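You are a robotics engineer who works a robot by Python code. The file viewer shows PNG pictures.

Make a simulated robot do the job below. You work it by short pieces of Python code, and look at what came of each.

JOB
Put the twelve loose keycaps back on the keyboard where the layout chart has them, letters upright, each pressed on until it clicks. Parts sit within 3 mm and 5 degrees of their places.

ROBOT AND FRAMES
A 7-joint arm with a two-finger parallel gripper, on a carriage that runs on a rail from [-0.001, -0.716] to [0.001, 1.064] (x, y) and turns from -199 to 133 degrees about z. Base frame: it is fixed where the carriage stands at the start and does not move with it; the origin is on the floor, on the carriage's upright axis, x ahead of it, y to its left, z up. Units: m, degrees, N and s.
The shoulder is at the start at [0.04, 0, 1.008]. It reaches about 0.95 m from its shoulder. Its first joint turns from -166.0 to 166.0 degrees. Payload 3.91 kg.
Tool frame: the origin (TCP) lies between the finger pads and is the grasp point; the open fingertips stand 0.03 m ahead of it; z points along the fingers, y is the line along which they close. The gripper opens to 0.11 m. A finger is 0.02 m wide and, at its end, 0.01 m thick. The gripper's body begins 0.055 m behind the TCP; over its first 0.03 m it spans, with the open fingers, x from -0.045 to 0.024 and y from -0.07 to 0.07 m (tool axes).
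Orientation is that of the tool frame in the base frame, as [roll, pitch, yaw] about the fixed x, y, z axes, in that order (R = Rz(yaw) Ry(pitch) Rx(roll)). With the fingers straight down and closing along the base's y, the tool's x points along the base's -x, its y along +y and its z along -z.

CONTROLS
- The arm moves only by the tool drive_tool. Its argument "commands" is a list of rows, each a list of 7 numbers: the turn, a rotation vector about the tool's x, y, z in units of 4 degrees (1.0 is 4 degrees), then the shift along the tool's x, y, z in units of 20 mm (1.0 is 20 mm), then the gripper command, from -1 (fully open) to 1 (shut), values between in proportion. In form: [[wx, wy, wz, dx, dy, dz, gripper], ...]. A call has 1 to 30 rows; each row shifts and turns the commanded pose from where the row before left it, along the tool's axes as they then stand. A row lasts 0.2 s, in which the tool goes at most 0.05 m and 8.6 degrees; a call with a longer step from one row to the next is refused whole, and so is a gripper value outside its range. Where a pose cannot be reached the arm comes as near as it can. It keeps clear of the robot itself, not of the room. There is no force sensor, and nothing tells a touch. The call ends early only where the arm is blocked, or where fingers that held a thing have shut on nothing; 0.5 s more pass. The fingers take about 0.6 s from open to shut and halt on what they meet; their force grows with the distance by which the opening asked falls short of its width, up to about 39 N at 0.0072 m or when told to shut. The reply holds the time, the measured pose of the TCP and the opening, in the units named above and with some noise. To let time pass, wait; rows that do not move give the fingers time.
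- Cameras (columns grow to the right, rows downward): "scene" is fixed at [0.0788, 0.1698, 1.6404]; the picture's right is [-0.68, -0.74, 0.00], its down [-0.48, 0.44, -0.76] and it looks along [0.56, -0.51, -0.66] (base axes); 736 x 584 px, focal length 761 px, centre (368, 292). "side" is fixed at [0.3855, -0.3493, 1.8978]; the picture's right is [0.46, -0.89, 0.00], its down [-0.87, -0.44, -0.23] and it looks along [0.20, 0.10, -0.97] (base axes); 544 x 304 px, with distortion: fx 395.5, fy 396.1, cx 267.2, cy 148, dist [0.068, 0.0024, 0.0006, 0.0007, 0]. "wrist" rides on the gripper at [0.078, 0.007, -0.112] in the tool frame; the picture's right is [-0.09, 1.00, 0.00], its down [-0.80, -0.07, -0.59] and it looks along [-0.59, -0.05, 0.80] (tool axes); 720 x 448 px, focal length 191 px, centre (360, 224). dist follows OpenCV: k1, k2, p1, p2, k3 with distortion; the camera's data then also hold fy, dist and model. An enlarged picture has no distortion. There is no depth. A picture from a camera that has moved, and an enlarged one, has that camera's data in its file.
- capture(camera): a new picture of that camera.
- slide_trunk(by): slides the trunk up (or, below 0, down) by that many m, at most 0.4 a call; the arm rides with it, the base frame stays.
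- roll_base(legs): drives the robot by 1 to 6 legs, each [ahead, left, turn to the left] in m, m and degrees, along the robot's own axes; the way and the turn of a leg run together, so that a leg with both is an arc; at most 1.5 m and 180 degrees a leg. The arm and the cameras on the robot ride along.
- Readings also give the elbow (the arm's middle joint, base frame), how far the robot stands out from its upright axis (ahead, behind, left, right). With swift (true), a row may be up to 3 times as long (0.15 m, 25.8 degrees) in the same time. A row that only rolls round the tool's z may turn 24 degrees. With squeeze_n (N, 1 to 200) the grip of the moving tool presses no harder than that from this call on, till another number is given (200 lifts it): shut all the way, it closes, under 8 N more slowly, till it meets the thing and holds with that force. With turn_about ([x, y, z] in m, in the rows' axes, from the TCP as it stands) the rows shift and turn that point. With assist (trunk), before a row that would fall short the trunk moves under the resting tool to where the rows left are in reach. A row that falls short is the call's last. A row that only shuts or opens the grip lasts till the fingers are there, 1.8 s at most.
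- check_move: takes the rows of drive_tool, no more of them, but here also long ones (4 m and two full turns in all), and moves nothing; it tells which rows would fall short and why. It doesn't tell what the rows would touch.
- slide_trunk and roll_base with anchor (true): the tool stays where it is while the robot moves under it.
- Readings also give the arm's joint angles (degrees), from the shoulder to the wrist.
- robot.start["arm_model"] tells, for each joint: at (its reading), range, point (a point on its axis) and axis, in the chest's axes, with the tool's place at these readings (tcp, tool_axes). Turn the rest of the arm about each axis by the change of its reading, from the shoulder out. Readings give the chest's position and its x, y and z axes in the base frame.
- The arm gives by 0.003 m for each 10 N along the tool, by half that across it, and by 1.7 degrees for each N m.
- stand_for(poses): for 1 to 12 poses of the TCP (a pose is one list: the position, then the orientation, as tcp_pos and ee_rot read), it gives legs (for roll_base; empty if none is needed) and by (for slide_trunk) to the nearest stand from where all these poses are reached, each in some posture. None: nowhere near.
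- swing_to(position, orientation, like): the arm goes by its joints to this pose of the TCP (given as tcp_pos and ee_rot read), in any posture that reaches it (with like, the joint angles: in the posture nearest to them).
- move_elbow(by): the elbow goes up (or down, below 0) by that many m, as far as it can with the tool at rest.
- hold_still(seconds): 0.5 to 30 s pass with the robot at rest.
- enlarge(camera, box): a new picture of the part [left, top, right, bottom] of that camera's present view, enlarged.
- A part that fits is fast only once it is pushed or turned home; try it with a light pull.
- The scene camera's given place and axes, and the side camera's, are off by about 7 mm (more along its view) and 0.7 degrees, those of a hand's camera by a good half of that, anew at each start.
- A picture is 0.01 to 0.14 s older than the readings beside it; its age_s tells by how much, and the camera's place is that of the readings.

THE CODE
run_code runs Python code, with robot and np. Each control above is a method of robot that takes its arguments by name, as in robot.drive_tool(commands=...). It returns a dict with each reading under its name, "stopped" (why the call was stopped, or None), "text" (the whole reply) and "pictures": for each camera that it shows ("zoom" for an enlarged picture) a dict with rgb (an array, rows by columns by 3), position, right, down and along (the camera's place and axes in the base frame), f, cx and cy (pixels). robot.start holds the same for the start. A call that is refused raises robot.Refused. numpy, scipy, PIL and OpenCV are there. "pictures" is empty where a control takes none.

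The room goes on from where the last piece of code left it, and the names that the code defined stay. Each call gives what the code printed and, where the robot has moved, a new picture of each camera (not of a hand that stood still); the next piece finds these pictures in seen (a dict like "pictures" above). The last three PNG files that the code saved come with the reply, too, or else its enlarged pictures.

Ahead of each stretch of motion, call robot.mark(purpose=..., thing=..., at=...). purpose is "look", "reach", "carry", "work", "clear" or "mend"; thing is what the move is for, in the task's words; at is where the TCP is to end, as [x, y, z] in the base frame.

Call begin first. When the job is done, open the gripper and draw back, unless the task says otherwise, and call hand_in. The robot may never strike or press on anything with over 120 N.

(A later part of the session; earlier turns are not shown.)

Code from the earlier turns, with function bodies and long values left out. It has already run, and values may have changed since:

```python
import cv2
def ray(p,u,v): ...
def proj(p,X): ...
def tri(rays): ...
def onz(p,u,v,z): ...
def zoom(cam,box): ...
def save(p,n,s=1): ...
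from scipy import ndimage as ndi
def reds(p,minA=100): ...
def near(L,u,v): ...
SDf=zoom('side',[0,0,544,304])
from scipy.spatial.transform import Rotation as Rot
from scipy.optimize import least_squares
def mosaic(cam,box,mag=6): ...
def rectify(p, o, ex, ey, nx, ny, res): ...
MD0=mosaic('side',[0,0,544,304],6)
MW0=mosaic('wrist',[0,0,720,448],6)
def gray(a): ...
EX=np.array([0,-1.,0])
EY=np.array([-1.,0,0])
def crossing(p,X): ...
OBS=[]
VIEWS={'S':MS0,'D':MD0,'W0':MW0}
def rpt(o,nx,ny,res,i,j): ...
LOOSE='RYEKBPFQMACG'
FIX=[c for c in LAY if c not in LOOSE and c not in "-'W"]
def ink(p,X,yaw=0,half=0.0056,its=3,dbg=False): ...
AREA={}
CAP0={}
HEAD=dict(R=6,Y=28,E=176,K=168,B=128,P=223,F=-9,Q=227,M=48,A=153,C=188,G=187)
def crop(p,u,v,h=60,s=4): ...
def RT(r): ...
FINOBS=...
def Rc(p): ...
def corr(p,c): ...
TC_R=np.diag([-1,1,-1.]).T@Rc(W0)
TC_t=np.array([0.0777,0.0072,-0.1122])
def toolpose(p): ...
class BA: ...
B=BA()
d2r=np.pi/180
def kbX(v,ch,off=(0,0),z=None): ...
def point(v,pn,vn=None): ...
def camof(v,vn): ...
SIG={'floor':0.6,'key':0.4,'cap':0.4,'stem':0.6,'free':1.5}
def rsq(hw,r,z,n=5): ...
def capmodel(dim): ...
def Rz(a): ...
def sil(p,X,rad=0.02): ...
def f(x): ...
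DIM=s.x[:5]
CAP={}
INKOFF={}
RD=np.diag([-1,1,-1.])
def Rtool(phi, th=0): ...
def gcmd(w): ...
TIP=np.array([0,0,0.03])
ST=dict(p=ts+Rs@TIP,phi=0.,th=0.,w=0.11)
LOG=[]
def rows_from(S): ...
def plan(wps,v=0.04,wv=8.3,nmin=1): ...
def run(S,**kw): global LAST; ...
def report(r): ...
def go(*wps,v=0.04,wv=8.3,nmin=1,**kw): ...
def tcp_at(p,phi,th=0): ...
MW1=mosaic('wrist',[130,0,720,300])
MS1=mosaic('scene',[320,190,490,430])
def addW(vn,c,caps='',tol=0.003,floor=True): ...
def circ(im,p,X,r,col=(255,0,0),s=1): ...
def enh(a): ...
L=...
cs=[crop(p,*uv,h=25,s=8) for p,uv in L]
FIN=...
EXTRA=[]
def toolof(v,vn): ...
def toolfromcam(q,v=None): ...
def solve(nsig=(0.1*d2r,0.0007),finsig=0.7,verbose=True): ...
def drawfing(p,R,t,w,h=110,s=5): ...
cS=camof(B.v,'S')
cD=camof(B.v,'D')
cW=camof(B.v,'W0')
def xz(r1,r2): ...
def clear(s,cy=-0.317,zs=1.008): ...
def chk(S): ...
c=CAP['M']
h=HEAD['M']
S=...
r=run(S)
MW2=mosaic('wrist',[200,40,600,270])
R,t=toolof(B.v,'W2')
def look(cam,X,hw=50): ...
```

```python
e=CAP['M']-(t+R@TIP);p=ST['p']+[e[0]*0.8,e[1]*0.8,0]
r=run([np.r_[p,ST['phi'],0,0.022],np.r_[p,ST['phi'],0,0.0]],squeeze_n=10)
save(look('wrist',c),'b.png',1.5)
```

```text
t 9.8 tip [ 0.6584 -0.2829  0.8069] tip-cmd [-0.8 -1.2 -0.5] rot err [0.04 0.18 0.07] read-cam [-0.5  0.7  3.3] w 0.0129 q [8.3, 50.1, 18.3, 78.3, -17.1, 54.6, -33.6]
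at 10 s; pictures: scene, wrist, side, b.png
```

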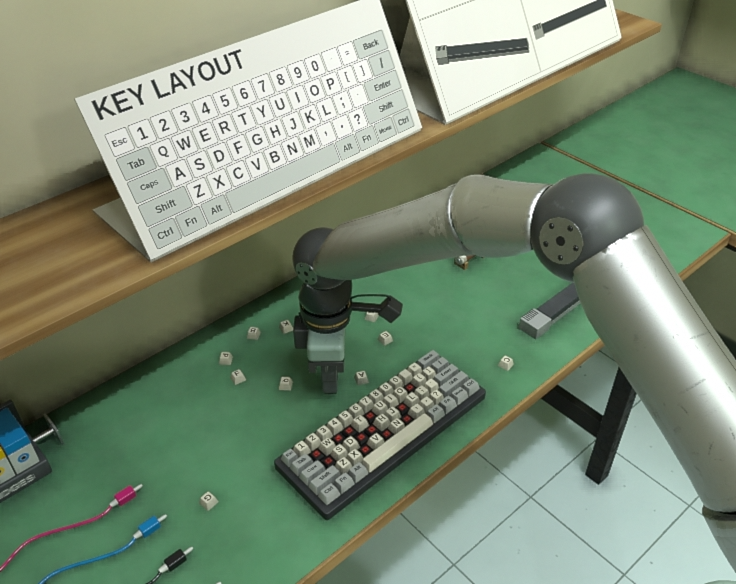

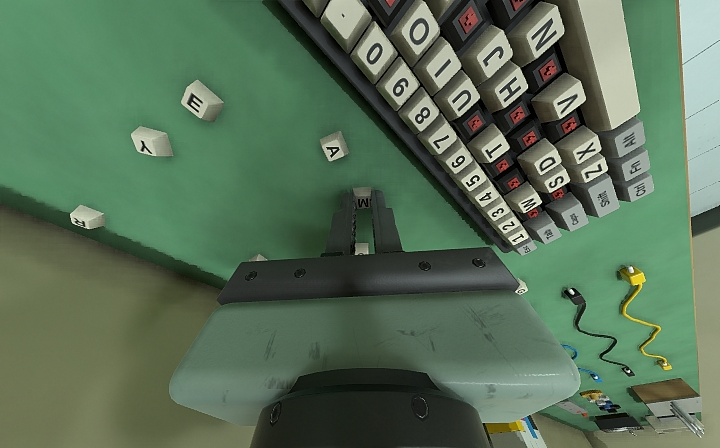

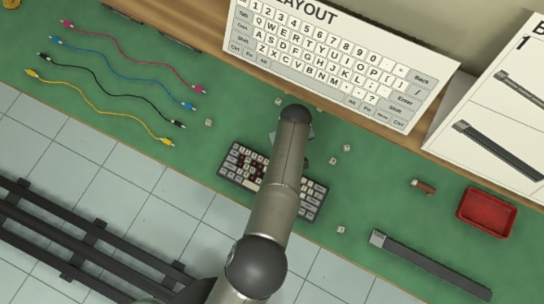

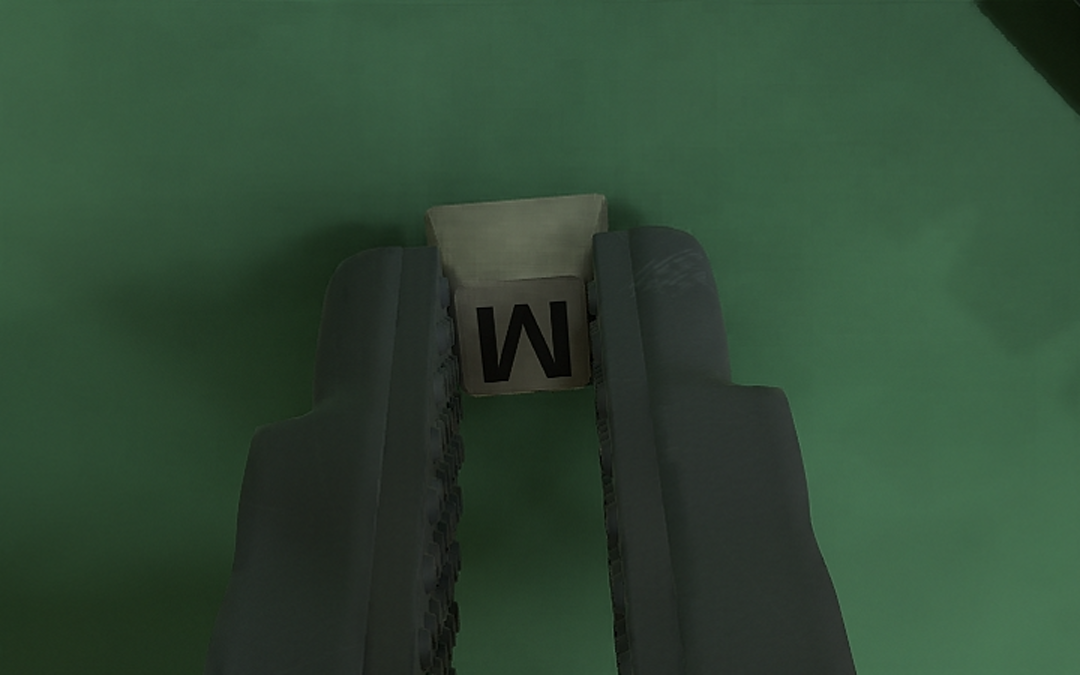

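```python
def ink(p,X,yaw=0,half=0.0056,its=3):
    X=np.array(X,float)
    R=yaw if np.ndim(yaw)==2 else Rz(yaw);ex=R@EX;ey=R@EY
    res=0.0001;n=int(2*half/res)+30
    for it in range(its):
        g=gray(rectify(p,X,ex,ey,n,n,res))
        if (g<1).mean()>0.05: return None
        c=g[25:-25,25:-25];bg=np.percentile(c,75);lo=np.percentile(c,3)
        if bg<30 or bg<1.8*lo: return None
        m=ndi.gaussian_filter(g,1)<lo+0.4*(bg-lo)
        l,k=ndi.label(m);keep=np.zeros_like(m)
        for q,sl in enumerate(ndi.find_objects(l)):
            if min(sl[0].start,sl[1].start)>1 and max(sl[0].stop,sl[1].stop)<n-1 and (l==q+1).sum()>200: keep|=l==q+1
        if keep.sum()<150: return None
        w=np.clip((bg-g)/(bg-lo)*3-1,0,1)*ndi.binary_dilation(keep,iterations=2)
        cy,cx=ndi.center_of_mass(w)
        X=X+ex*(cx-n/2+.5)*res+ey*(cy-n/2+.5)*res
    return X,w.sum()*0.01
cS=camof(B.v,'S')
for n in LOOSE: AREA[n]=[ink(cS,point(B.v,('cap',n)),HEAD[n])[1]]
ONTABLE=set(LOOSE)
NV=[2]
def locate(box=(130,0,600,270),keep=True,skip='',extra=()):
    p=mosaic('wrist',box);c0=corr(p,B.v['W']);x=np.zeros(6)
    F=[(('key',ch),point(B.v,('key',ch)),0,AREA[ch][0]) for ch in FIX if AREA[ch][0]>8]+[(('cap',n),point(B.v,('cap',n)),HEAD[n],AREA[n][0]) for n in ONTABLE if n not in skip]
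    for it,tol in enumerate((0.005,0.0012,0.0005)):
        c=corr(c0,x);O=[]
        for pn,X,h,A in F:
            if (X-c['position'])@c['along']<0.02: continue
            u,v=proj(c,X)[0]
            if not(0<u<p['rgb'].shape[1] and 0<v<p['rgb'].shape[0]): continue
            r=ink(c,X,h,half=0.0056 if it else 0.0068)
            if r is not None and np.linalg.norm(r[0]-X)<tol and 1.0<r[1]/A<(1.2 if pn[0]=='key' else 1.35): O.append((pn,X,proj(c,r[0])[0]))
        if not O: print('NO FEATURES');break
        XX=np.array([o[1] for o in O]);U=np.array([o[2] for o in O])
        f=lambda x:np.r_[(proj(corr(c0,x),XX)-U).ravel()/0.4,x/np.r_[[0.12*d2r]*3,[0.0009]*3]]
        s=least_squares(f,x,x_scale=.001,loss='soft_l1',f_scale=2);x=s.x
    c=corr(c0,x);R,t=toolfromcam(c)
    if O:
        e=np.linalg.norm(proj(c,XX)-U,axis=1)
        if keep and len(O)>=6:
            NV[0]+=1;vn='W%d'%NV[0];VIEWS[vn]={k:v for k,v in p.items() if k!='rgb'};OBS.extend((vn,o[0],o[2]) for o,ee in zip(O,e) if ee<1.5)
        tip=t+R@TIP
        print('located',len(O),'pts med',np.median(e).round(2),'max',e.max().round(2),'tip',tip,'tip-cmd',((tip-ST['p'])*1000).round(2),'rot err',Rot.from_matrix(R@Rtool(ST['phi'],ST['th']).T).as_rotvec(degrees=True).round(2))
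    return c,R,t
cw,R,t=locate(skip='M')
print('cap-tip',(CAP['M']-t-R@TIP)*1000)
X=point(B.v,('cap','M'));r=ink(cw,X,HEAD['M']);print((r[0]-X)*1000,r[1])
def drawcap(p,Rcap,X,h=90,s=5):
    im,o=crop(p,*proj(p,X-Rcap[:,2]*0.004)[0],h=h,s=s);im=enh(im);M=capmodel(DIM)@Rcap.T+X
    for P in (M[:20],M[20:]): cv2.polylines(im,[((proj(p,P)-o)*s).astype(np.int32)],True,(255,0,0),1)
    return im
save(np.hstack([drawcap(camof(B.v,'W2'),Rz(HEAD['M']),CAP['M'],s=4),drawcap(cw,Rz(HEAD['M']),CAP['M'],s=4)]),'a.png')
```

```text
located 24 pts med 0.26 max 4.39 tip [ 0.6587 -0.2831  0.8085] tip-cmd [-0.57 -1.43  1.17] rot err [0.04 0.26 0.01]
cap-tip [-0.0465  0.5289  1.0919]
[ 0.0489 -0.1853  0.    ] 46.129887
at 10 s; pictures: a.png
```

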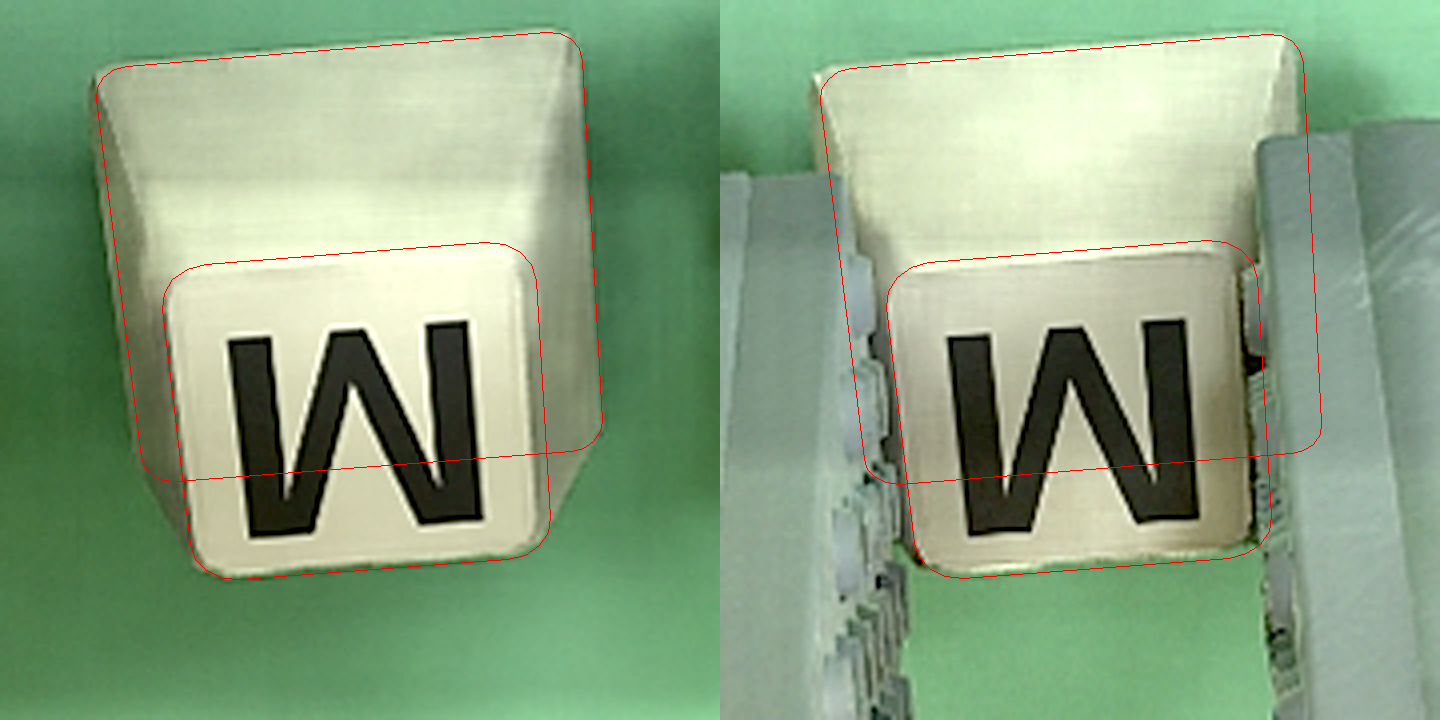

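```python
def seat(ch): return kbX(B.v,ch)
robot.mark(purpose='carry',thing='keycap M',at=tcp_at(seat('M')+[0,0,0.001],0))
r=go(np.r_[ST['p']+[-0.002,0,0.007],ST['phi'],0,0],nmin=2)
cw,R,t=locate(skip='M')
def heldink(cw,R,t,n,Rrel,depth,off=(0,0)):
    # Rrel: cap axes in tool frame
    Rcap=R@Rrel;X=t+R@TIP+Rcap@np.array([off[0],off[1],depth])
    r=ink(cw,X+Rcap@INKOFF[n],Rcap,half=0.005)
    return None if r is None else (Rcap.T@(r[0]-Rcap@INKOFF[n]-t-R@TIP)*1000,r[1])
print(heldink(cw,R,t,'M',RD.T,0.0011))
save(look('wrist',c),'b.png',1.5);save(look('scene',c),'a.png',1.5)
```

```text
STOPPED clock: 10.7
tcp_pos: [0.6555, -0.2821, 0.8444]
ee_rot: [179.8, -0.1, -132.2]
gripper_width: 0.0002
joint angles: [8.4, 49.3, 18.4, 78.8, -17.0, 54.9, -33.6]
elbow: [0.347, -0.3486, 1.2297]
joints allow a turn about the tool's z of: [250.0, -160.0]
trunk travel left (down, up): [-0.453, 0.137]
robot x, y, heading: [0.0014, -0.3201, 0.2]
stands out: [0.715, 0.209, 1.592, 0.61]
chest position: [0.0008, -0.3171, 1.0074]
chest axes: [[1.0, 0.0045, 0.0001], [-0.0045, 1.0, 0.0], [-0.0001, 0.0, 1.0]]
stopped in row 2: the held thing left the tool; the commanded pose is now the measured one
Traceback (most recent call last):
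  File "code21", line 4, in <module>
    r=go(np.r_[ST['p']+[-0.002,0,0.007],ST['phi'],0,0],nmin=2)
  File "code14", line 41, in go
    def go(*wps,v=0.04,wv=8.3,nmin=1,**kw): return run(plan(wps,v,wv,nmin),**kw)
                                                   ~~~^^^^^^^^^^^^^^^^^^^^^^^^^^
  File "code14", line 33, in run
    if r['stopped']: print('STOPPED',r['text']);raise RuntimeError(r['stopped'])
                                                ^^^^^^^^^^^^^^^^^^^^^^^^^^^^^^^^
RuntimeError: stopped in row 2: the held thing left the tool; the commanded pose is now the measured one
at 11 s; pictures: scene, wrist, side
```

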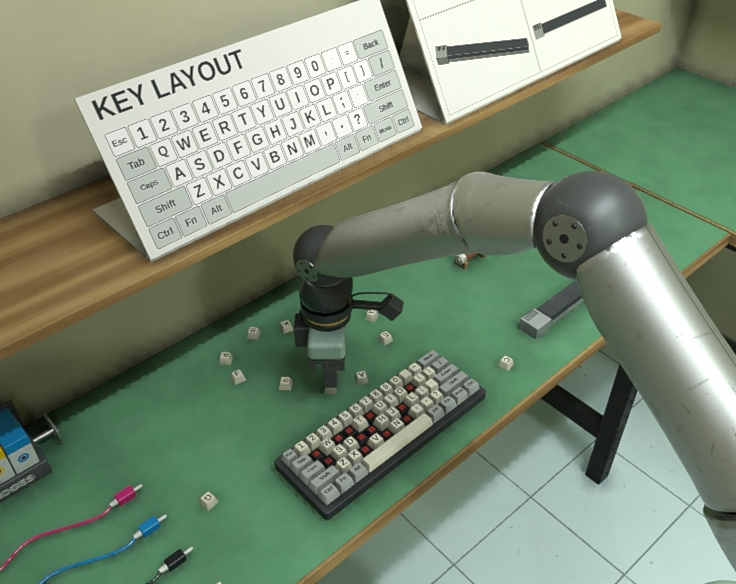

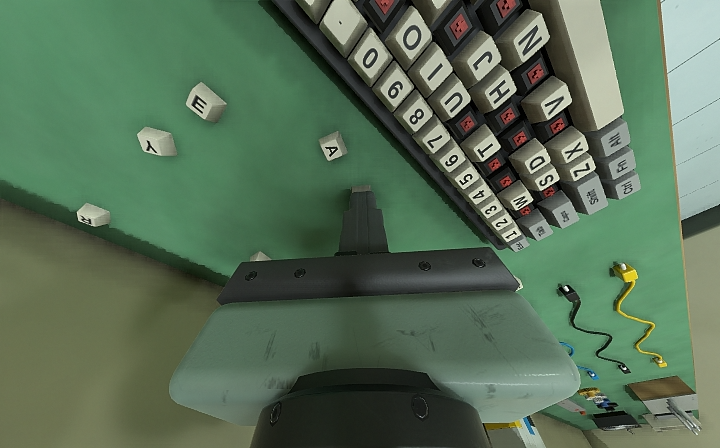

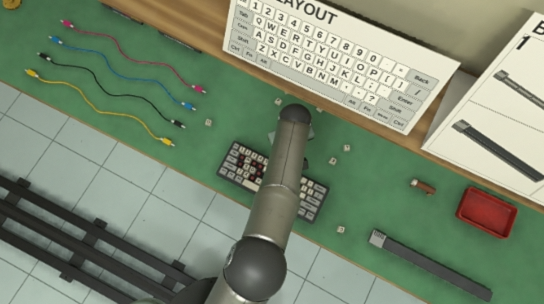

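```python
cw,R,t=locate(skip='M')
sc_=look('scene',c)
save(np.hstack([drawcap(cw,Rz(HEAD['M']),CAP['M'],s=4),drawcap(sc_,Rz(HEAD['M']),CAP['M'],s=4)]),'a.png')
save(drawfing(sc_,R,t,0.0002),'b.png')
for l in LOG: print(l[6])
```

```text
located 24 pts med 0.26 max 4.08 tip [ 0.6566 -0.2827  0.8141] tip-cmd [-0.63 -1.   -0.28] rot err [0.03 0.25 0.01]
[0.001, -0.3171, 1.0076]
[0.001, -0.3171, 1.0074]
[0.0008, -0.3172, 1.0075]
at 11 s; pictures: a.png, b.png
```

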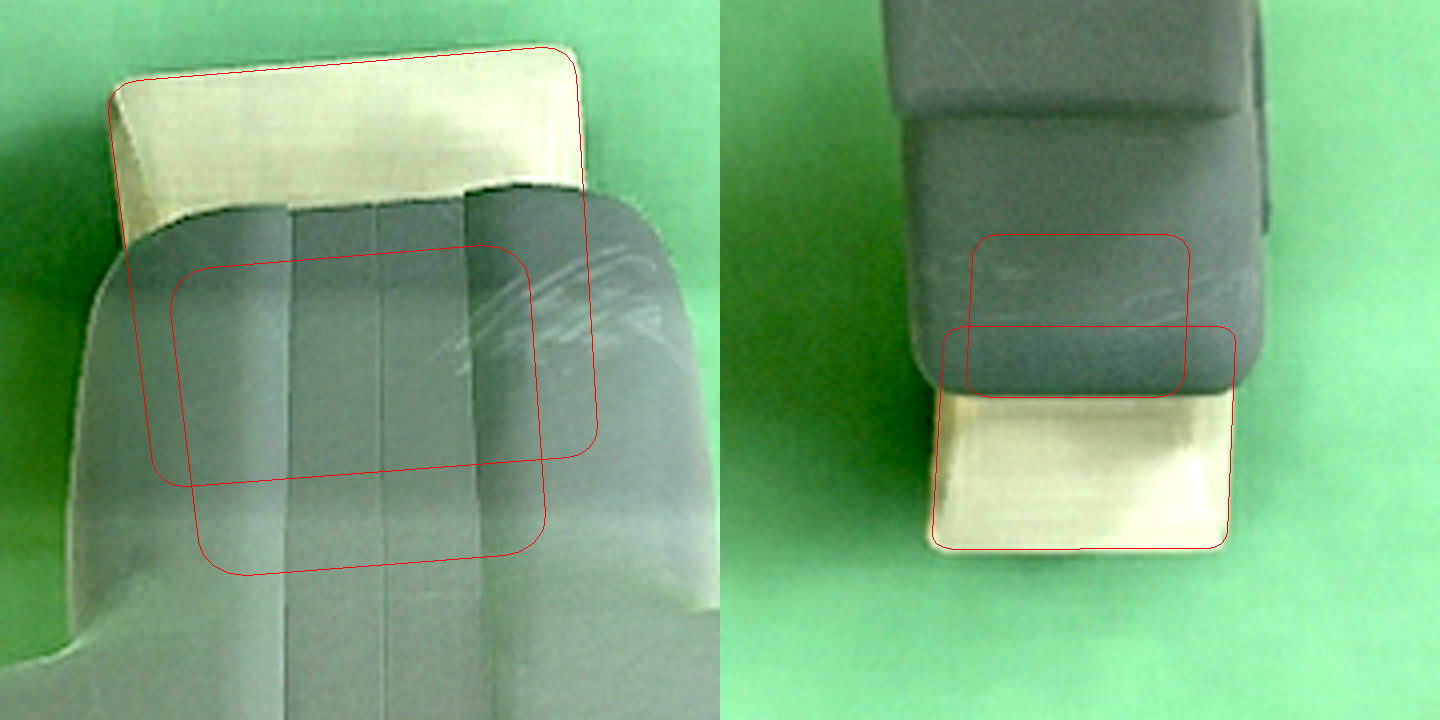

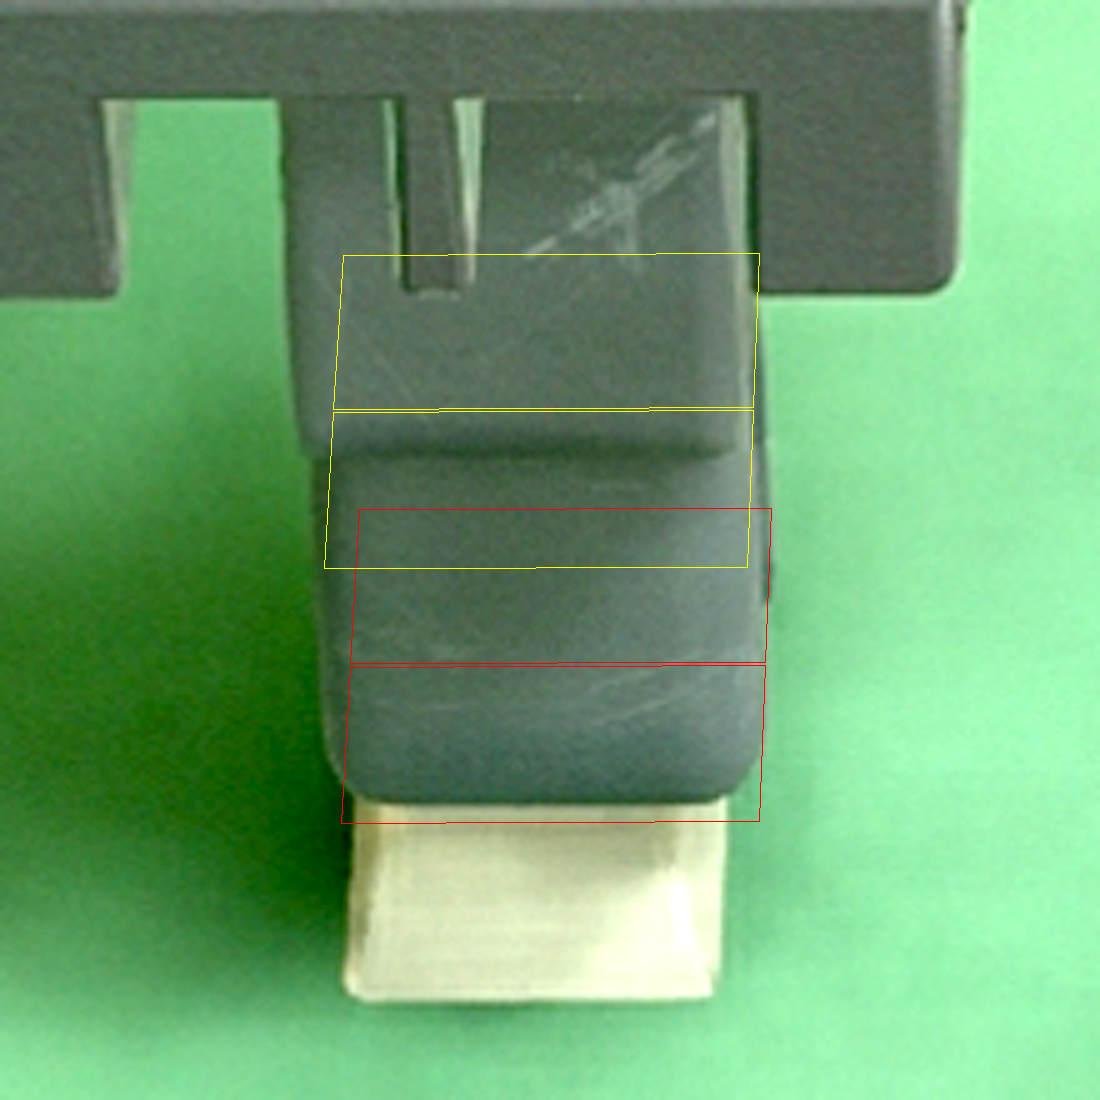

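```python
for n in 'EYA':
    X=point(B.v,('cap',n));r=ink(cw,X,HEAD[n]);print(n,(r[0]-X)*1000,r[1]/AREA[n][0])
    OBS[:]=[o for o in OBS if not(o[0]=='W4' and o[1]==('cap',n))];OBS.append(('W4',('cap',n),proj(cw,r[0])[0]))
print([(o[0],o[1][1]) for o in OBS if o[0] in('W3','W4') and o[1][0]=='cap'])
solve()
for vn in ('W1','W2','W3','W4'):
    R,t=toolof(B.v,vn);print(vn,t+R@TIP,Rot.from_matrix(R@RD.T).as_euler('zyx',degrees=True))
print(CAP['M'])
```

```text
E [-0.0156  0.0464  0.    ] 1.1760656
Y [-0.2202 -0.3136  0.    ] 1.1861467
A [-0.0412  0.0182  0.    ] 1.1121066
[('W3', 'E'), ('W3', 'A'), ('W4', 'E'), ('W4', 'Y'), ('W4', 'A')]
W0 floor 22 0.16 | W0 free 2 0.92 | 
D floor 6 0.19 | D key 30 0.13 | D cap 8 0.13 | D stem 12 0.09 | D free 6 0.58 | 
S floor 2 0.22 | S key 30 0.07 | S cap 12 0.07 | S stem 12 0.1 | S free 5 0.38 | 
W1 floor 3 0.34 | W1 key 18 0.09 | W1 cap 3 1.19 | 
W2 key 10 0.1 | W2 cap 1 0.09 | 
W3 key 21 0.05 | W3 cap 2 0.04 | 
W4 key 21 0.06 | W4 cap 3 0.18 | 
fing [[-0.1, -0.2], [0.1, 0.6], [0.3, 0.2], [-0.5, -0.7], [0.1, -0.4], [0.2, 0.3]]
S [-0.37 -0.3  -0.05] [ 1.85  6.46 -3.93] +- [0.95 0.67 1.17]
D [ 0.48  0.16 -0.1 ] [ 0.69 -2.09  5.44] +- [0.71 0.72 1.21]
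W [-0.31 -0.06 -0.07] [-2.87 -3.17 -4.8 ] +- [0.17 0.2  0.37]
('n', 'W0') [-0.02 -0.03 -0.01] [-0.14 -0.72  0.82] +- [0.53 0.58 0.66]
('n', 'W1') [0.08 0.01 0.01] [-0.01  0.14  0.51] +- [0.34 0.36 0.37]
('n', 'W2') [-0.06  0.08 -0.  ] [ 0.38  0.18 -0.44] +- [0.35 0.36 0.36]
('n', 'W3') [ 0.06 -0.    0.06] [-0.23  0.96 -0.75] +- [0.35 0.36 0.36]
('n', 'W4') [-0.11 -0.04 -0.  ] [-0.07 -0.22 -0.3 ] +- [0.35 0.36 0.35]
floor [347.   -25.04 -17.62 274.9 ] [0.72 0.53 1.12 0.16]
kb [ 548.36 -286.67   -0.04   18.97  831.45  824.9 ] [0.39 0.37 1.17 0.02 0.47 0.55]
zcap [809.01] [0.48]
fin [ 9.63  0.46 29.67] [0.06 0.09 0.2 ]
W1 [ 0.5601 -0.298   0.8739] [35.2618  0.1368  0.0742]
W2 [ 0.6575 -0.2833  0.8054] [47.7653  0.2734  0.0349]
W3 [ 0.6587 -0.2829  0.808 ] [47.7531  0.2438  0.0266]
W4 [ 0.6566 -0.2825  0.8135] [47.7524  0.2308  0.0195]
[ 0.6586 -0.2824  0.809 ]
at 11 s; pictures: none, as the robot has not moved
```

```python
OBS[:]=[o for o in OBS if not(o[0]=='W1' and o[1][0]=='cap')]
R,t=toolof(B.v,'W4');ST['p']=t+R@TIP;ST['w']=0
c=CAP['M'];h=ST['phi']
robot.mark(purpose='mend',thing='keycap M',at=tcp_at(c-[0,0,0.0055],h))
p0=ST['p'].copy()
r=run([np.r_[p0,h,0,0.023],np.r_[c+[0,0,0.001],h,0,0.023],np.r_[c-[0,0,0.0035],h,0,0.023],np.r_[c-[0,0,0.0055],h,0,0.023]])
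cw,R,t=locate();print('cap-tip',(c-t-R@TIP)*1000)
r=run([np.r_[ST['p'],h,0,0.0]],squeeze_n=2)
cw,R,t=locate(skip='M');print('cap-tip',(c-t-R@TIP)*1000)
save(drawcap(cw,Rz(HEAD['M']),CAP['M'],s=4),'a.png')
```

```text
t 12.1 tip [ 0.6576 -0.2831  0.8035] tip-cmd [-1.  -0.7 -0. ] rot err [-0.02  0.21  0.04] read-cam [0.3 1.2 1.7] w 0.023 q [8.2, 50.3, 18.2, 78.5, -17.2, 54.1, -33.6]
located 21 pts med 0.08 max 1.08 tip [ 0.6583 -0.2828  0.8037] tip-cmd [-0.24 -0.42  0.17] rot err [0.03 0.25 0.02]
cap-tip [0.2385 0.4235 5.3296]
t 13.0 tip [ 0.6583 -0.2838  0.8049] tip-cmd [-0.3 -1.4  1.4] rot err [-0.08  0.29  0.08] read-cam [ 0.3  0.7 -0. ] w 0.0145 q [8.2, 50.3, 18.2, 78.5, -17.2, 54.2, -33.6]
located 20 pts med 0.07 max 0.46 tip [ 0.6584 -0.2829  0.8046] tip-cmd [-0.16 -0.5   1.13] rot err [0.02 0.23 0.02]
cap-tip [0.1586 0.5021 4.3748]
at 13 s; pictures: scene, wrist, side, a.png
```

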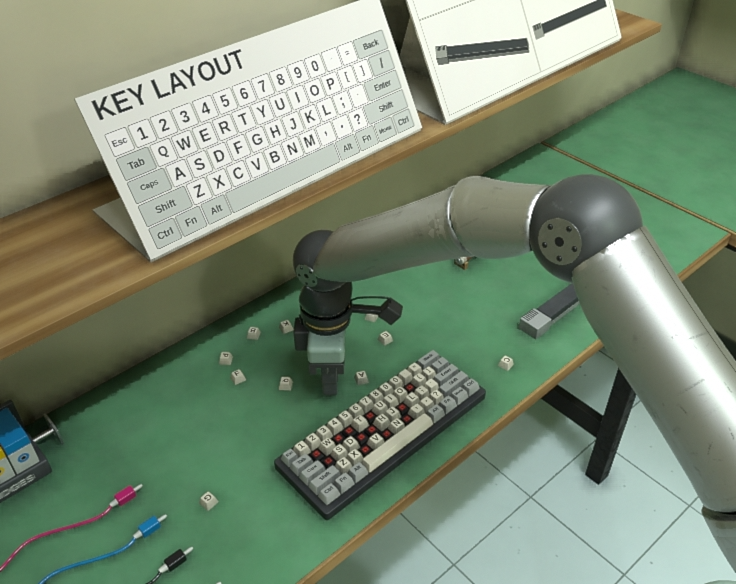

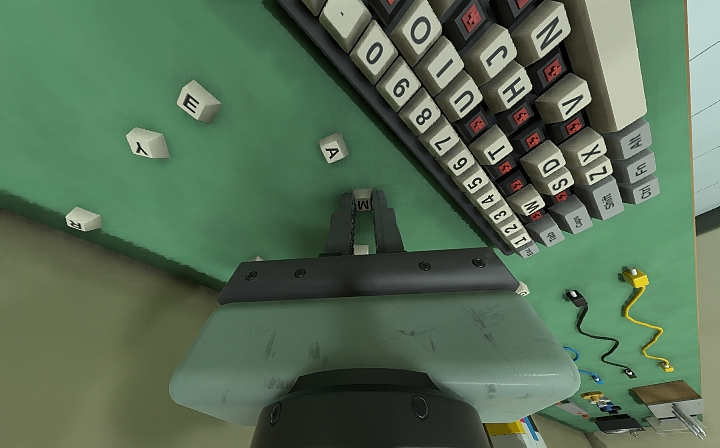

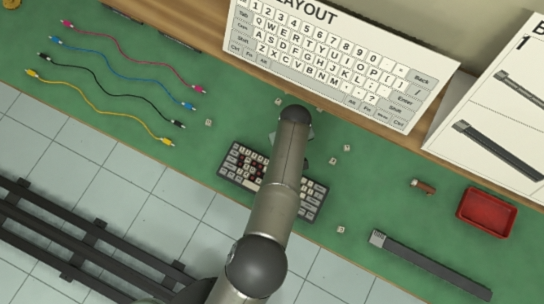

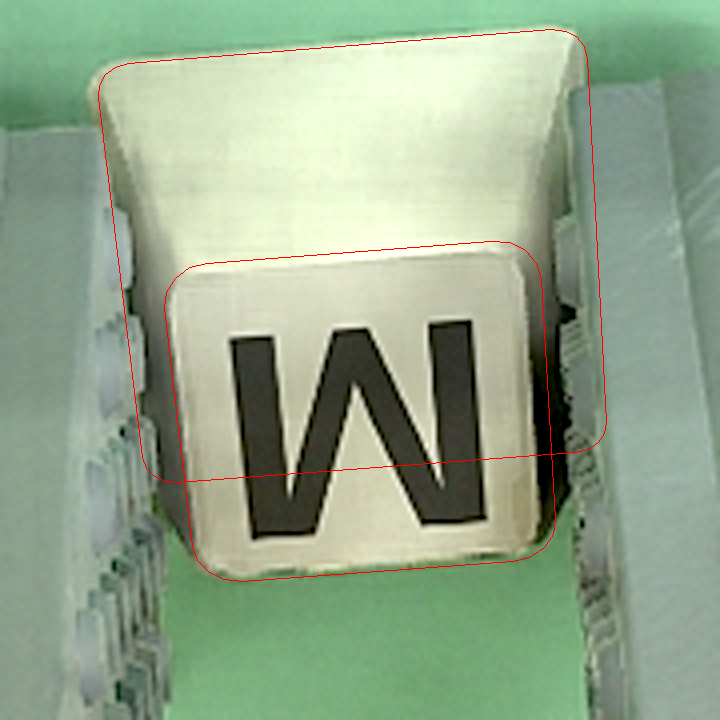

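```python
def heldink(cw,R,t,n,Rrel,depth,off=(0,0)):
    Rcap=R@Rrel;X=t+R@TIP+Rcap@np.array([off[0],off[1],depth])
    r=ink(cw,X+Rcap@INKOFF[n],Rcap,half=0.005)
    return None if r is None else (Rcap.T@(r[0]-Rcap@INKOFF[n]-t-R@TIP)*1000,r[1])
print(heldink(cw,R,t,'M',RD.T,0.0044),cw['age_s'])
im0=look('wrist',c)
robot.mark(purpose='carry',thing='keycap M',at=tcp_at(seat('M')+[0,0,0.001],0))
r=go(np.r_[ST['p']+[-0.001,0,0.004],ST['phi'],0,0],nmin=2)
cw,R,t=locate(skip='M')
print(heldink(cw,R,t,'M',RD.T,0.0044),cw['age_s'])
im1=look('wrist',c)
save(np.hstack([enh(i['rgb'][100:320,230:470]) for i in (im0,im1)]),'b.png',3)
```

```text
(array([0.3534, 0.1997, 4.4   ]), np.float32(46.062977)) 0.028
STOPPED clock: 14.7
tcp_pos: [0.6578, -0.2811, 0.8411]
ee_rot: [179.9, 0.0, -132.2]
gripper_width: 0.0001
joint angles: [8.2, 49.7, 18.3, 78.7, -17.0, 54.4, -33.5]
elbow: [0.3546, -0.346, 1.226]
joints allow a turn about the tool's z of: [250.0, -160.0]
trunk travel left (down, up): [-0.453, 0.137]
robot x, y, heading: [0.0014, -0.3201, 0.2]
stands out: [0.715, 0.209, 1.592, 0.61]
chest position: [0.0009, -0.3172, 1.0073]
chest axes: [[1.0, 0.0045, 0.0001], [-0.0045, 1.0, 0.0], [-0.0001, 0.0, 1.0]]
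stopped in row 2: the held thing left the tool; the commanded pose is now the measured one
Traceback (most recent call last):
  File "code25", line 9, in <module>
    r=go(np.r_[ST['p']+[-0.001,0,0.004],ST['phi'],0,0],nmin=2)
  File "code14", line 41, in go
    def go(*wps,v=0.04,wv=8.3,nmin=1,**kw): return run(plan(wps,v,wv,nmin),**kw)
                                                   ~~~^^^^^^^^^^^^^^^^^^^^^^^^^^
  File "code14", line 33, in run
    if r['stopped']: print('STOPPED',r['text']);raise RuntimeError(r['stopped'])
                                                ^^^^^^^^^^^^^^^^^^^^^^^^^^^^^^^^
RuntimeError: stopped in row 2: the held thing left the tool; the commanded pose is now the measured one
at 15 s; pictures: scene, wrist, side, 344_zoom.png
```

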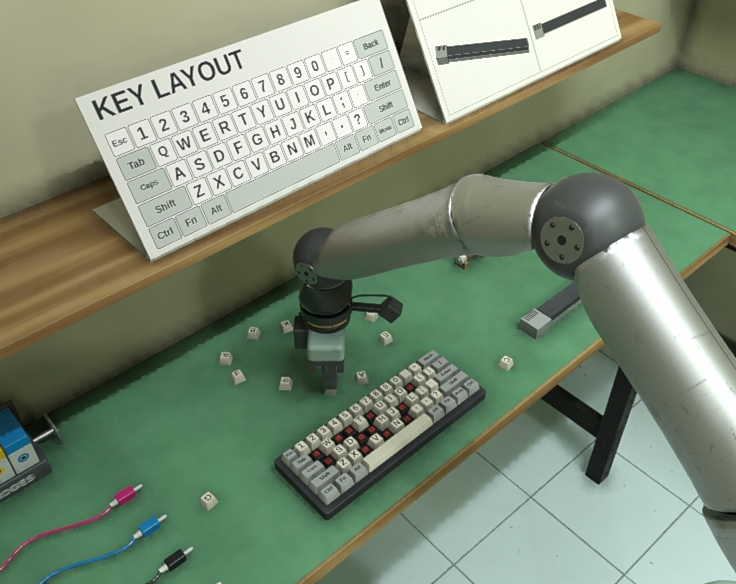

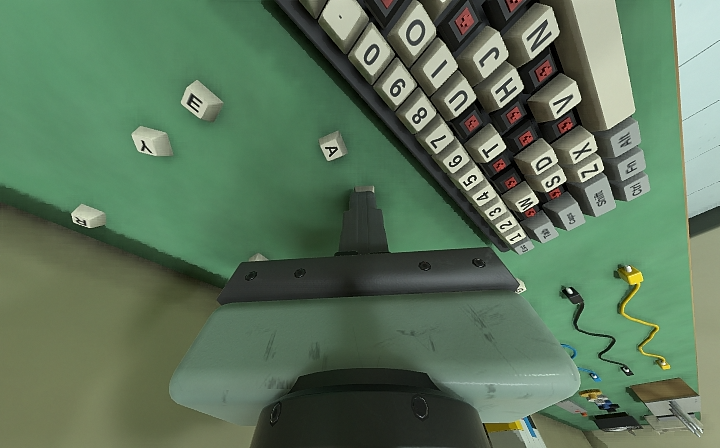

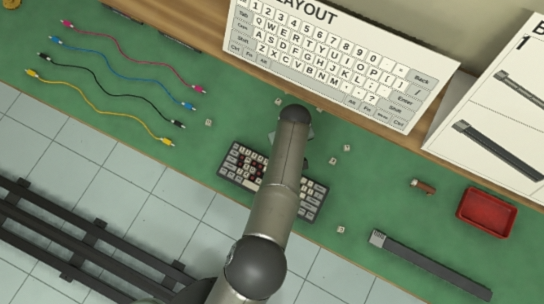

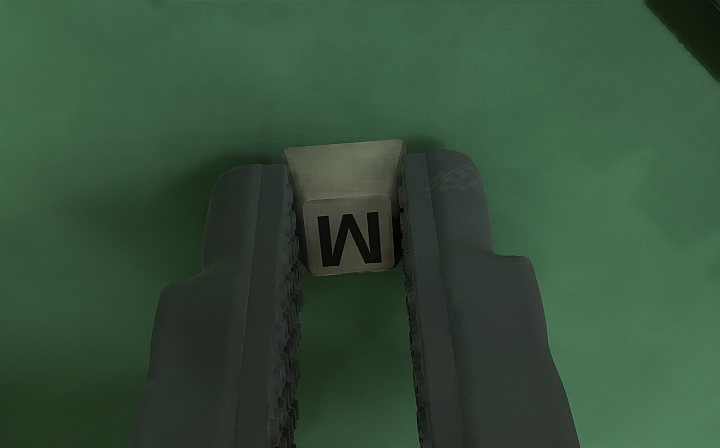

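```python
cw,R,t=locate(skip='M');print('cap-tip',(c-t-R@TIP)*1000)
sc_=look('scene',c)
save(np.hstack([drawcap(cw,Rz(HEAD['M']),CAP['M'],s=4),drawcap(sc_,Rz(HEAD['M']),CAP['M'],s=4)]),'a.png')
save(enh(im0['rgb'][100:320,230:470]),'b.png',5)
```

```text
located 22 pts med 0.08 max 0.37 tip [ 0.6577 -0.2821  0.8093] tip-cmd [0.09 0.29 1.83] rot err [0.03 0.1  0.03]
cap-tip [ 0.9096 -0.2867 -0.3267]
at 15 s; pictures: a.png, b.png
```

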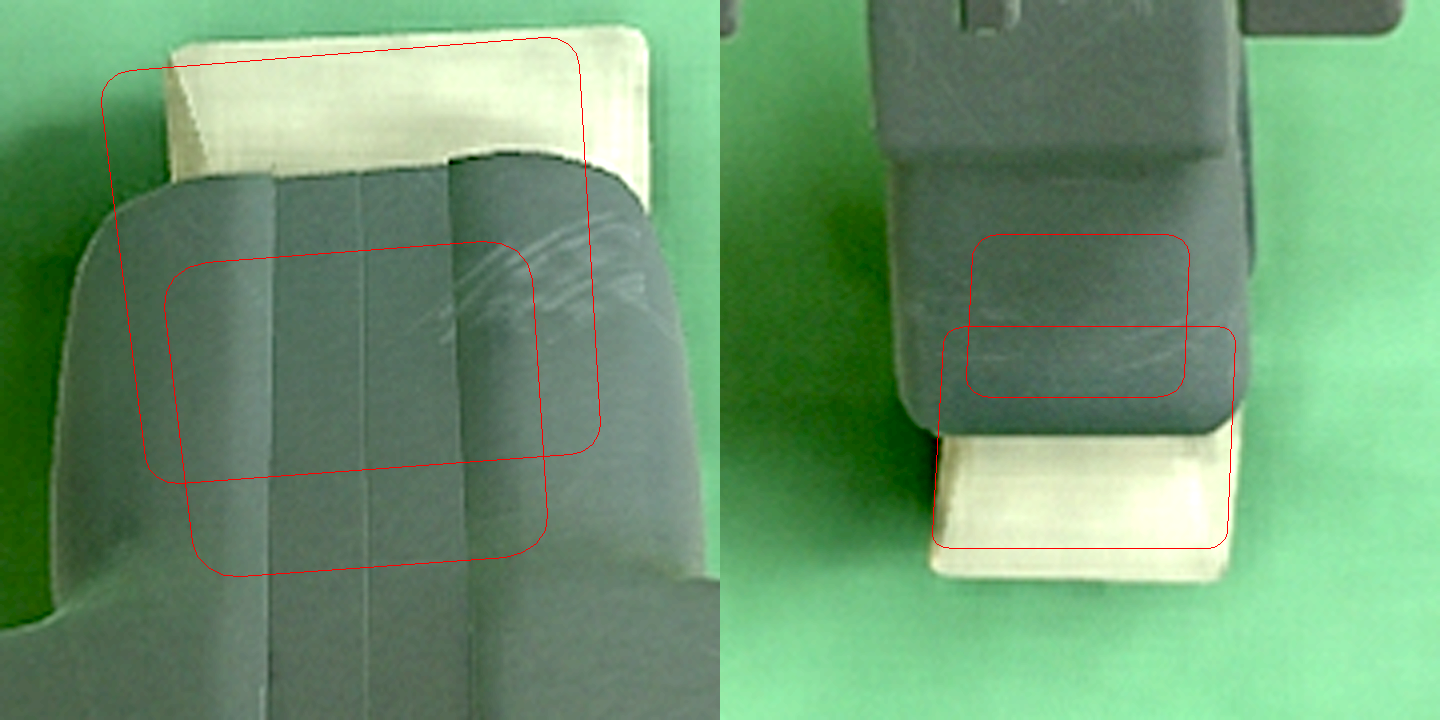

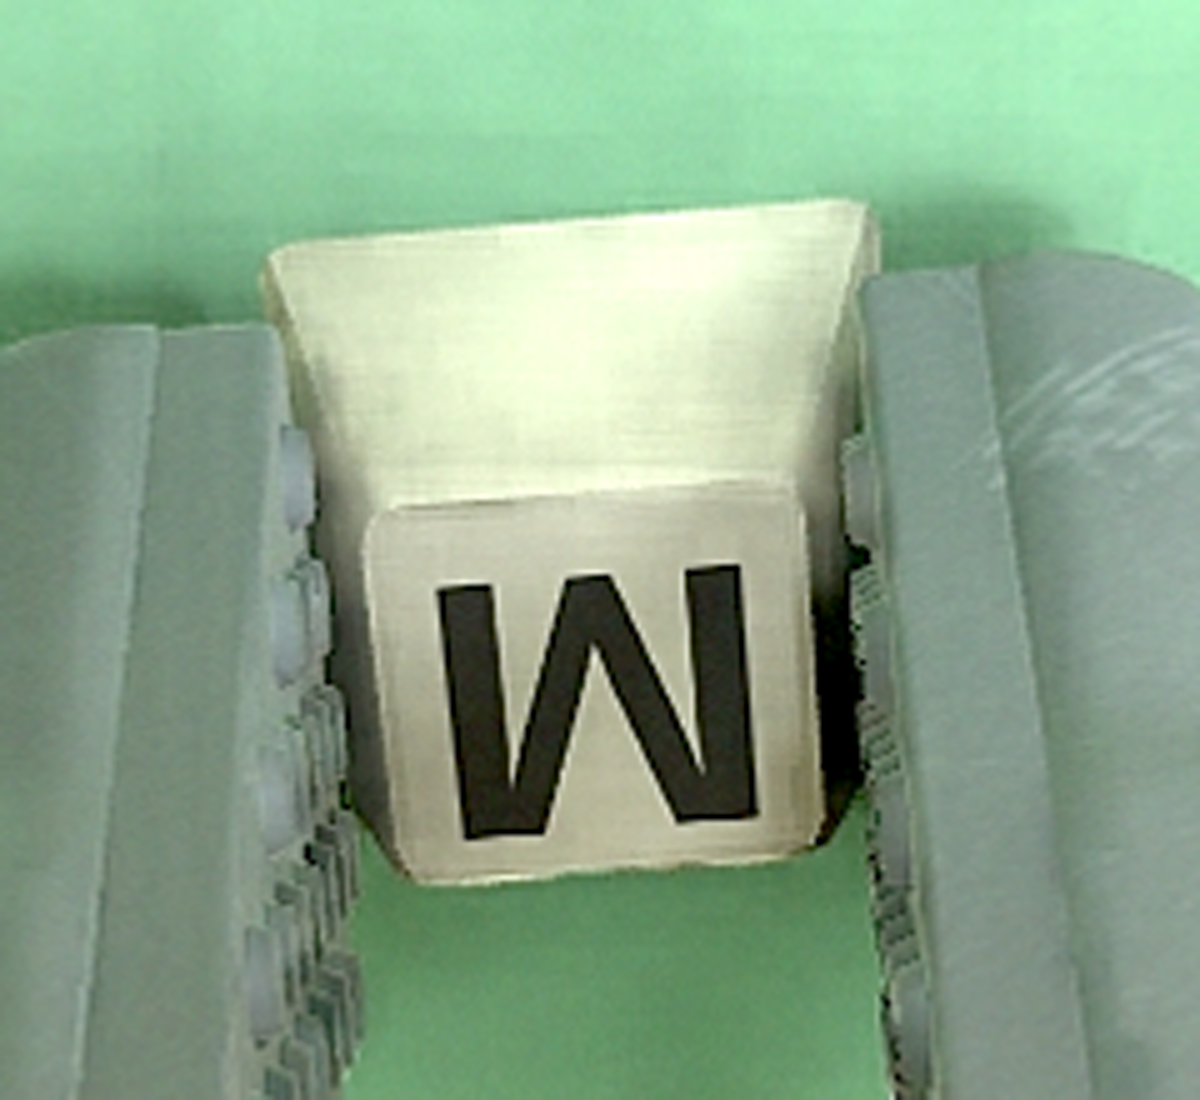

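```python
import os,glob
fs=sorted(glob.glob('*.png'));print(len(fs),[f for f in fs if 'zoom' not in f])
ims=[]
for n in 'AEY':
    X=CAP[n]-[0,0,0.005];ims.append(crop(cw,*proj(cw,X)[0],h=140,s=3)[0])
save(np.hstack(ims[:2]),'a.png')
save(crop(cw,*proj(cw,seat('K')*.5+seat('J')*.5-[0,0,0.005])[0]+[0,120],h=330,s=2)[0],'b.png')
```

```text
6 ['a.png', 'b.png', 'c.png', 'caps.png', 'side1.png', 'side2.png']
at 15 s; pictures: a.png, b.png
```

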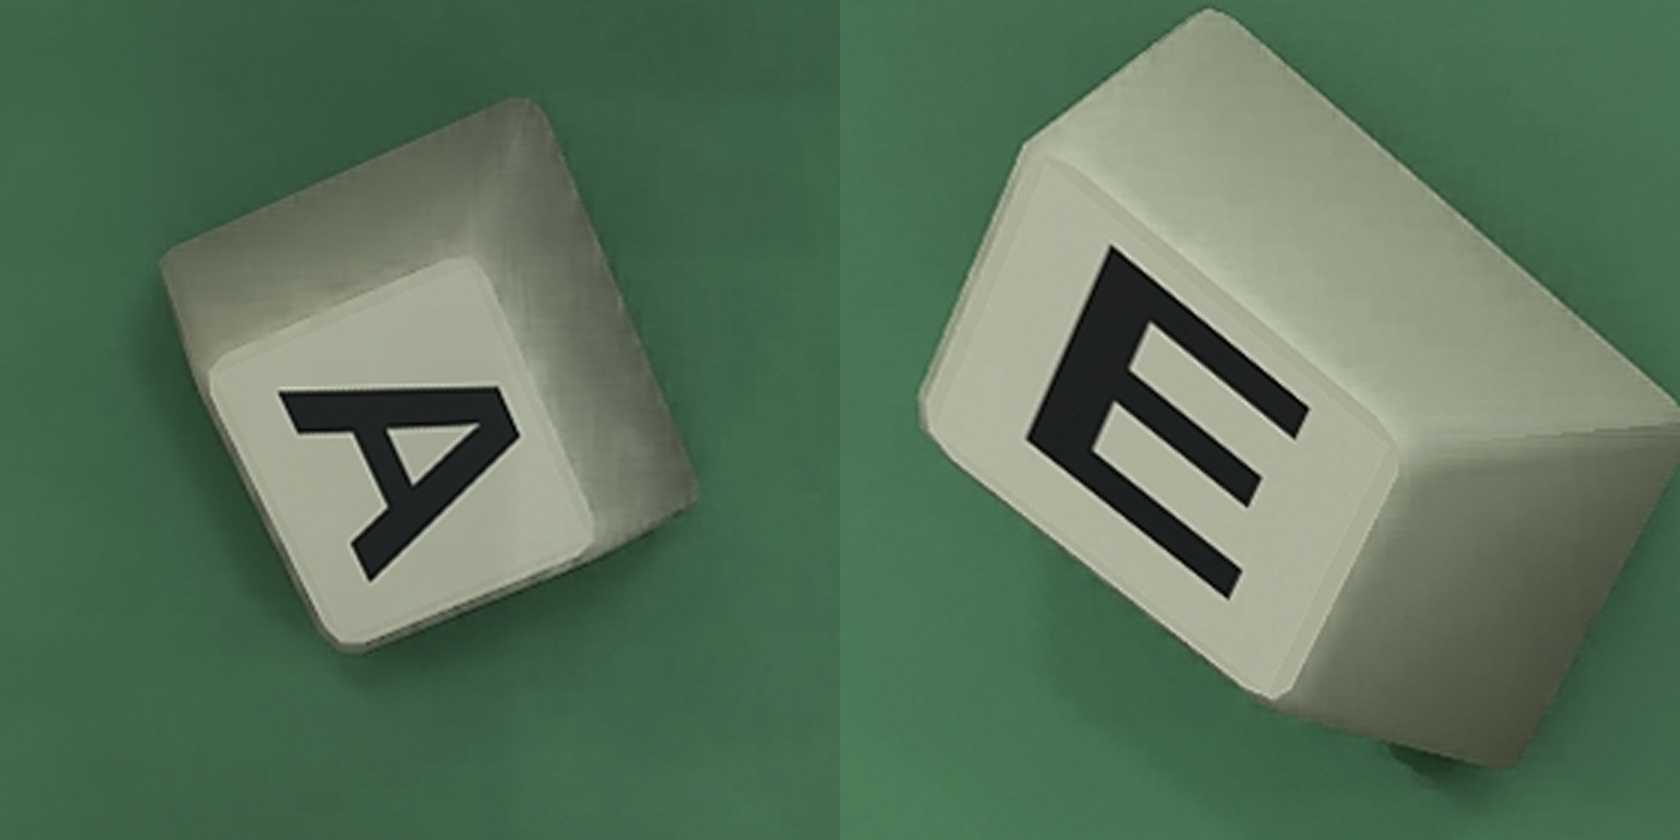

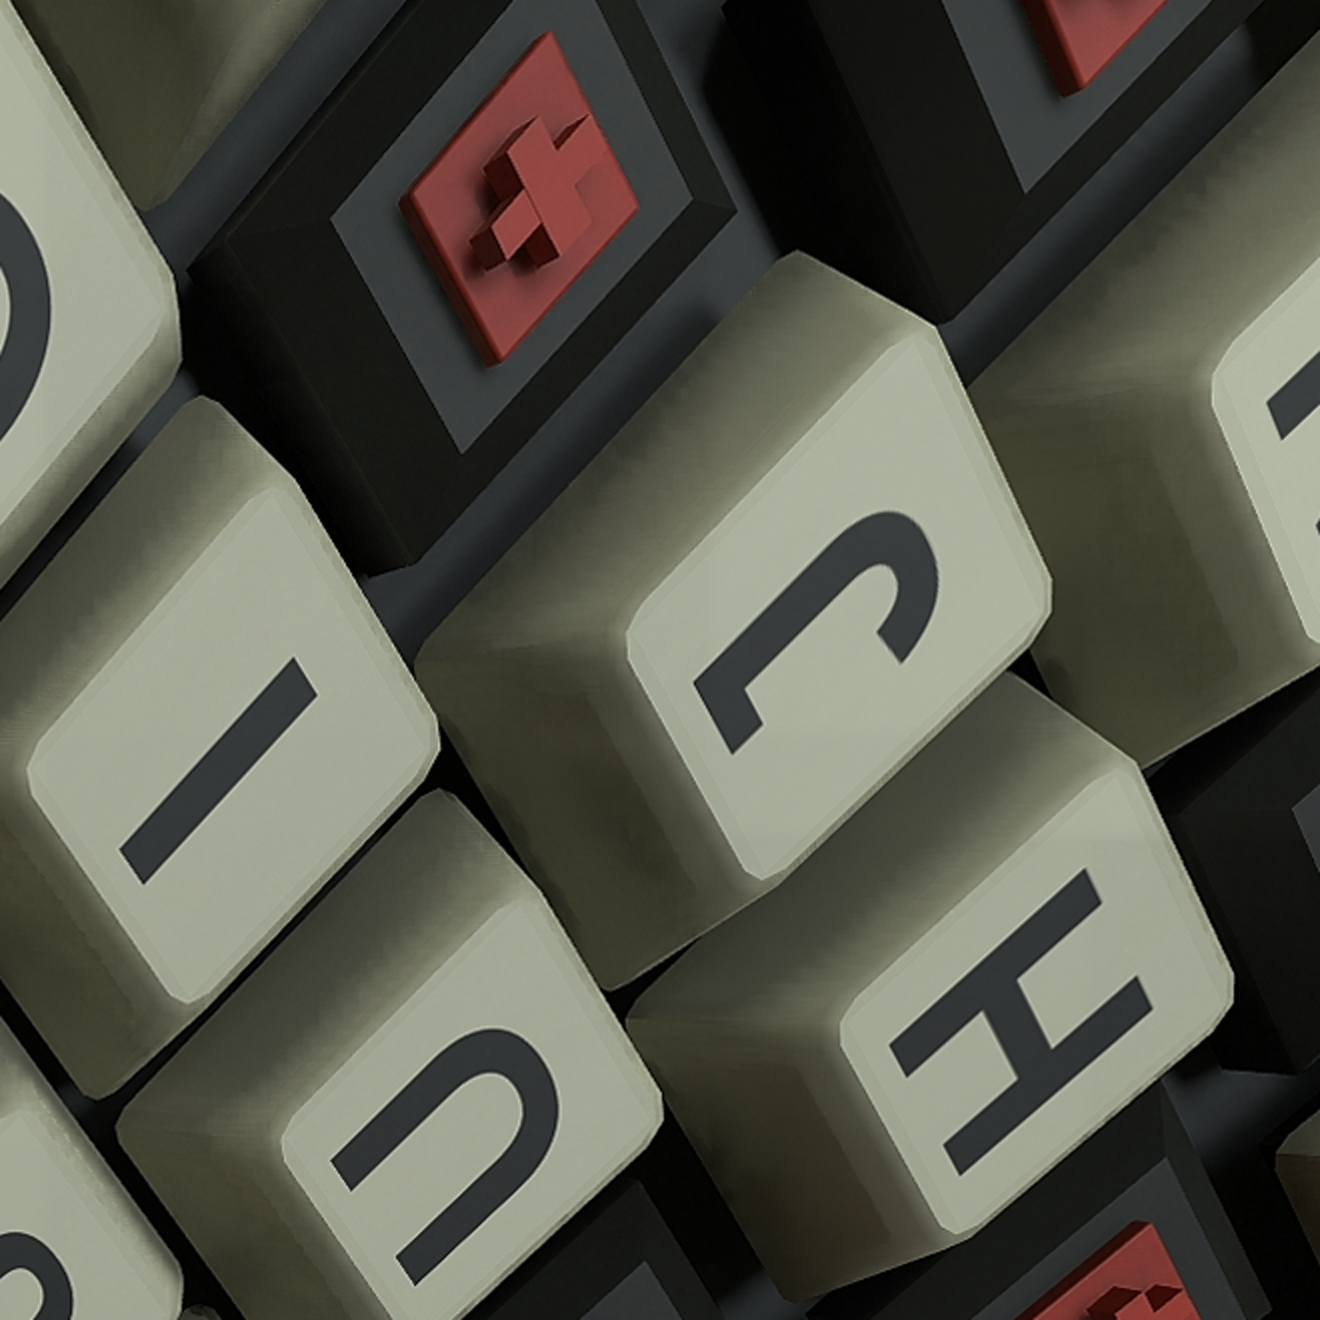

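```python
def resync():
    cw,R,t=locate(skip=''.join(MOVED));ST['p']=t+R@TIP;return cw,R,t
MOVED={'M'};ONTABLE.discard('M')
ST['p']=t+R@TIP;ST['w']=0
h0=ST['phi'];h=45.6
c=CAP['M']+Rz(h0)@np.array([-0.0006,0.0024,0]);ZT=B.v['zcap'][0]-0.011
robot.mark(purpose='mend',thing='keycap M',at=tcp_at([c[0],c[1],ZT],h))
p0=ST['p'].copy()
r=run([np.r_[p0+[0,0,0.003],h0,0,0.0],np.r_[c+[0,0,0.004],h,0,0.026],np.r_[c+[0,0,0.001],h,0,0.026],np.r_[c-[0,0,0.006],h,0,0.026],np.r_[c-[0,0,0.0105],h,0,0.026]],squeeze_n=6)
cw,R,t=locate();print('cap-tip',(c-t-R@TIP)*1000)
save(drawcap(cw,Rz(h),c,s=4,h=130),'a.png')
```

```text
t 16.0 tip [ 0.6565 -0.2818  0.7981] tip-cmd [ 0.1 -0.6 -0.4] rot err [-0.02  0.18  0.1 ] read-cam [ 0.4 -0.2  2.2] w 0.0258 q [7.8, 50.4, 17.5, 79.1, -16.8, 53.2, -31.6]
located 19 pts med 0.09 max 0.44 tip [ 0.6567 -0.2819  0.7985] tip-cmd [ 0.32 -0.66  0.01] rot err [0.01 0.17 0.13]
cap-tip [-0.3189  0.6615 10.486 ]
at 16 s; pictures: scene, wrist, side, a.png
```

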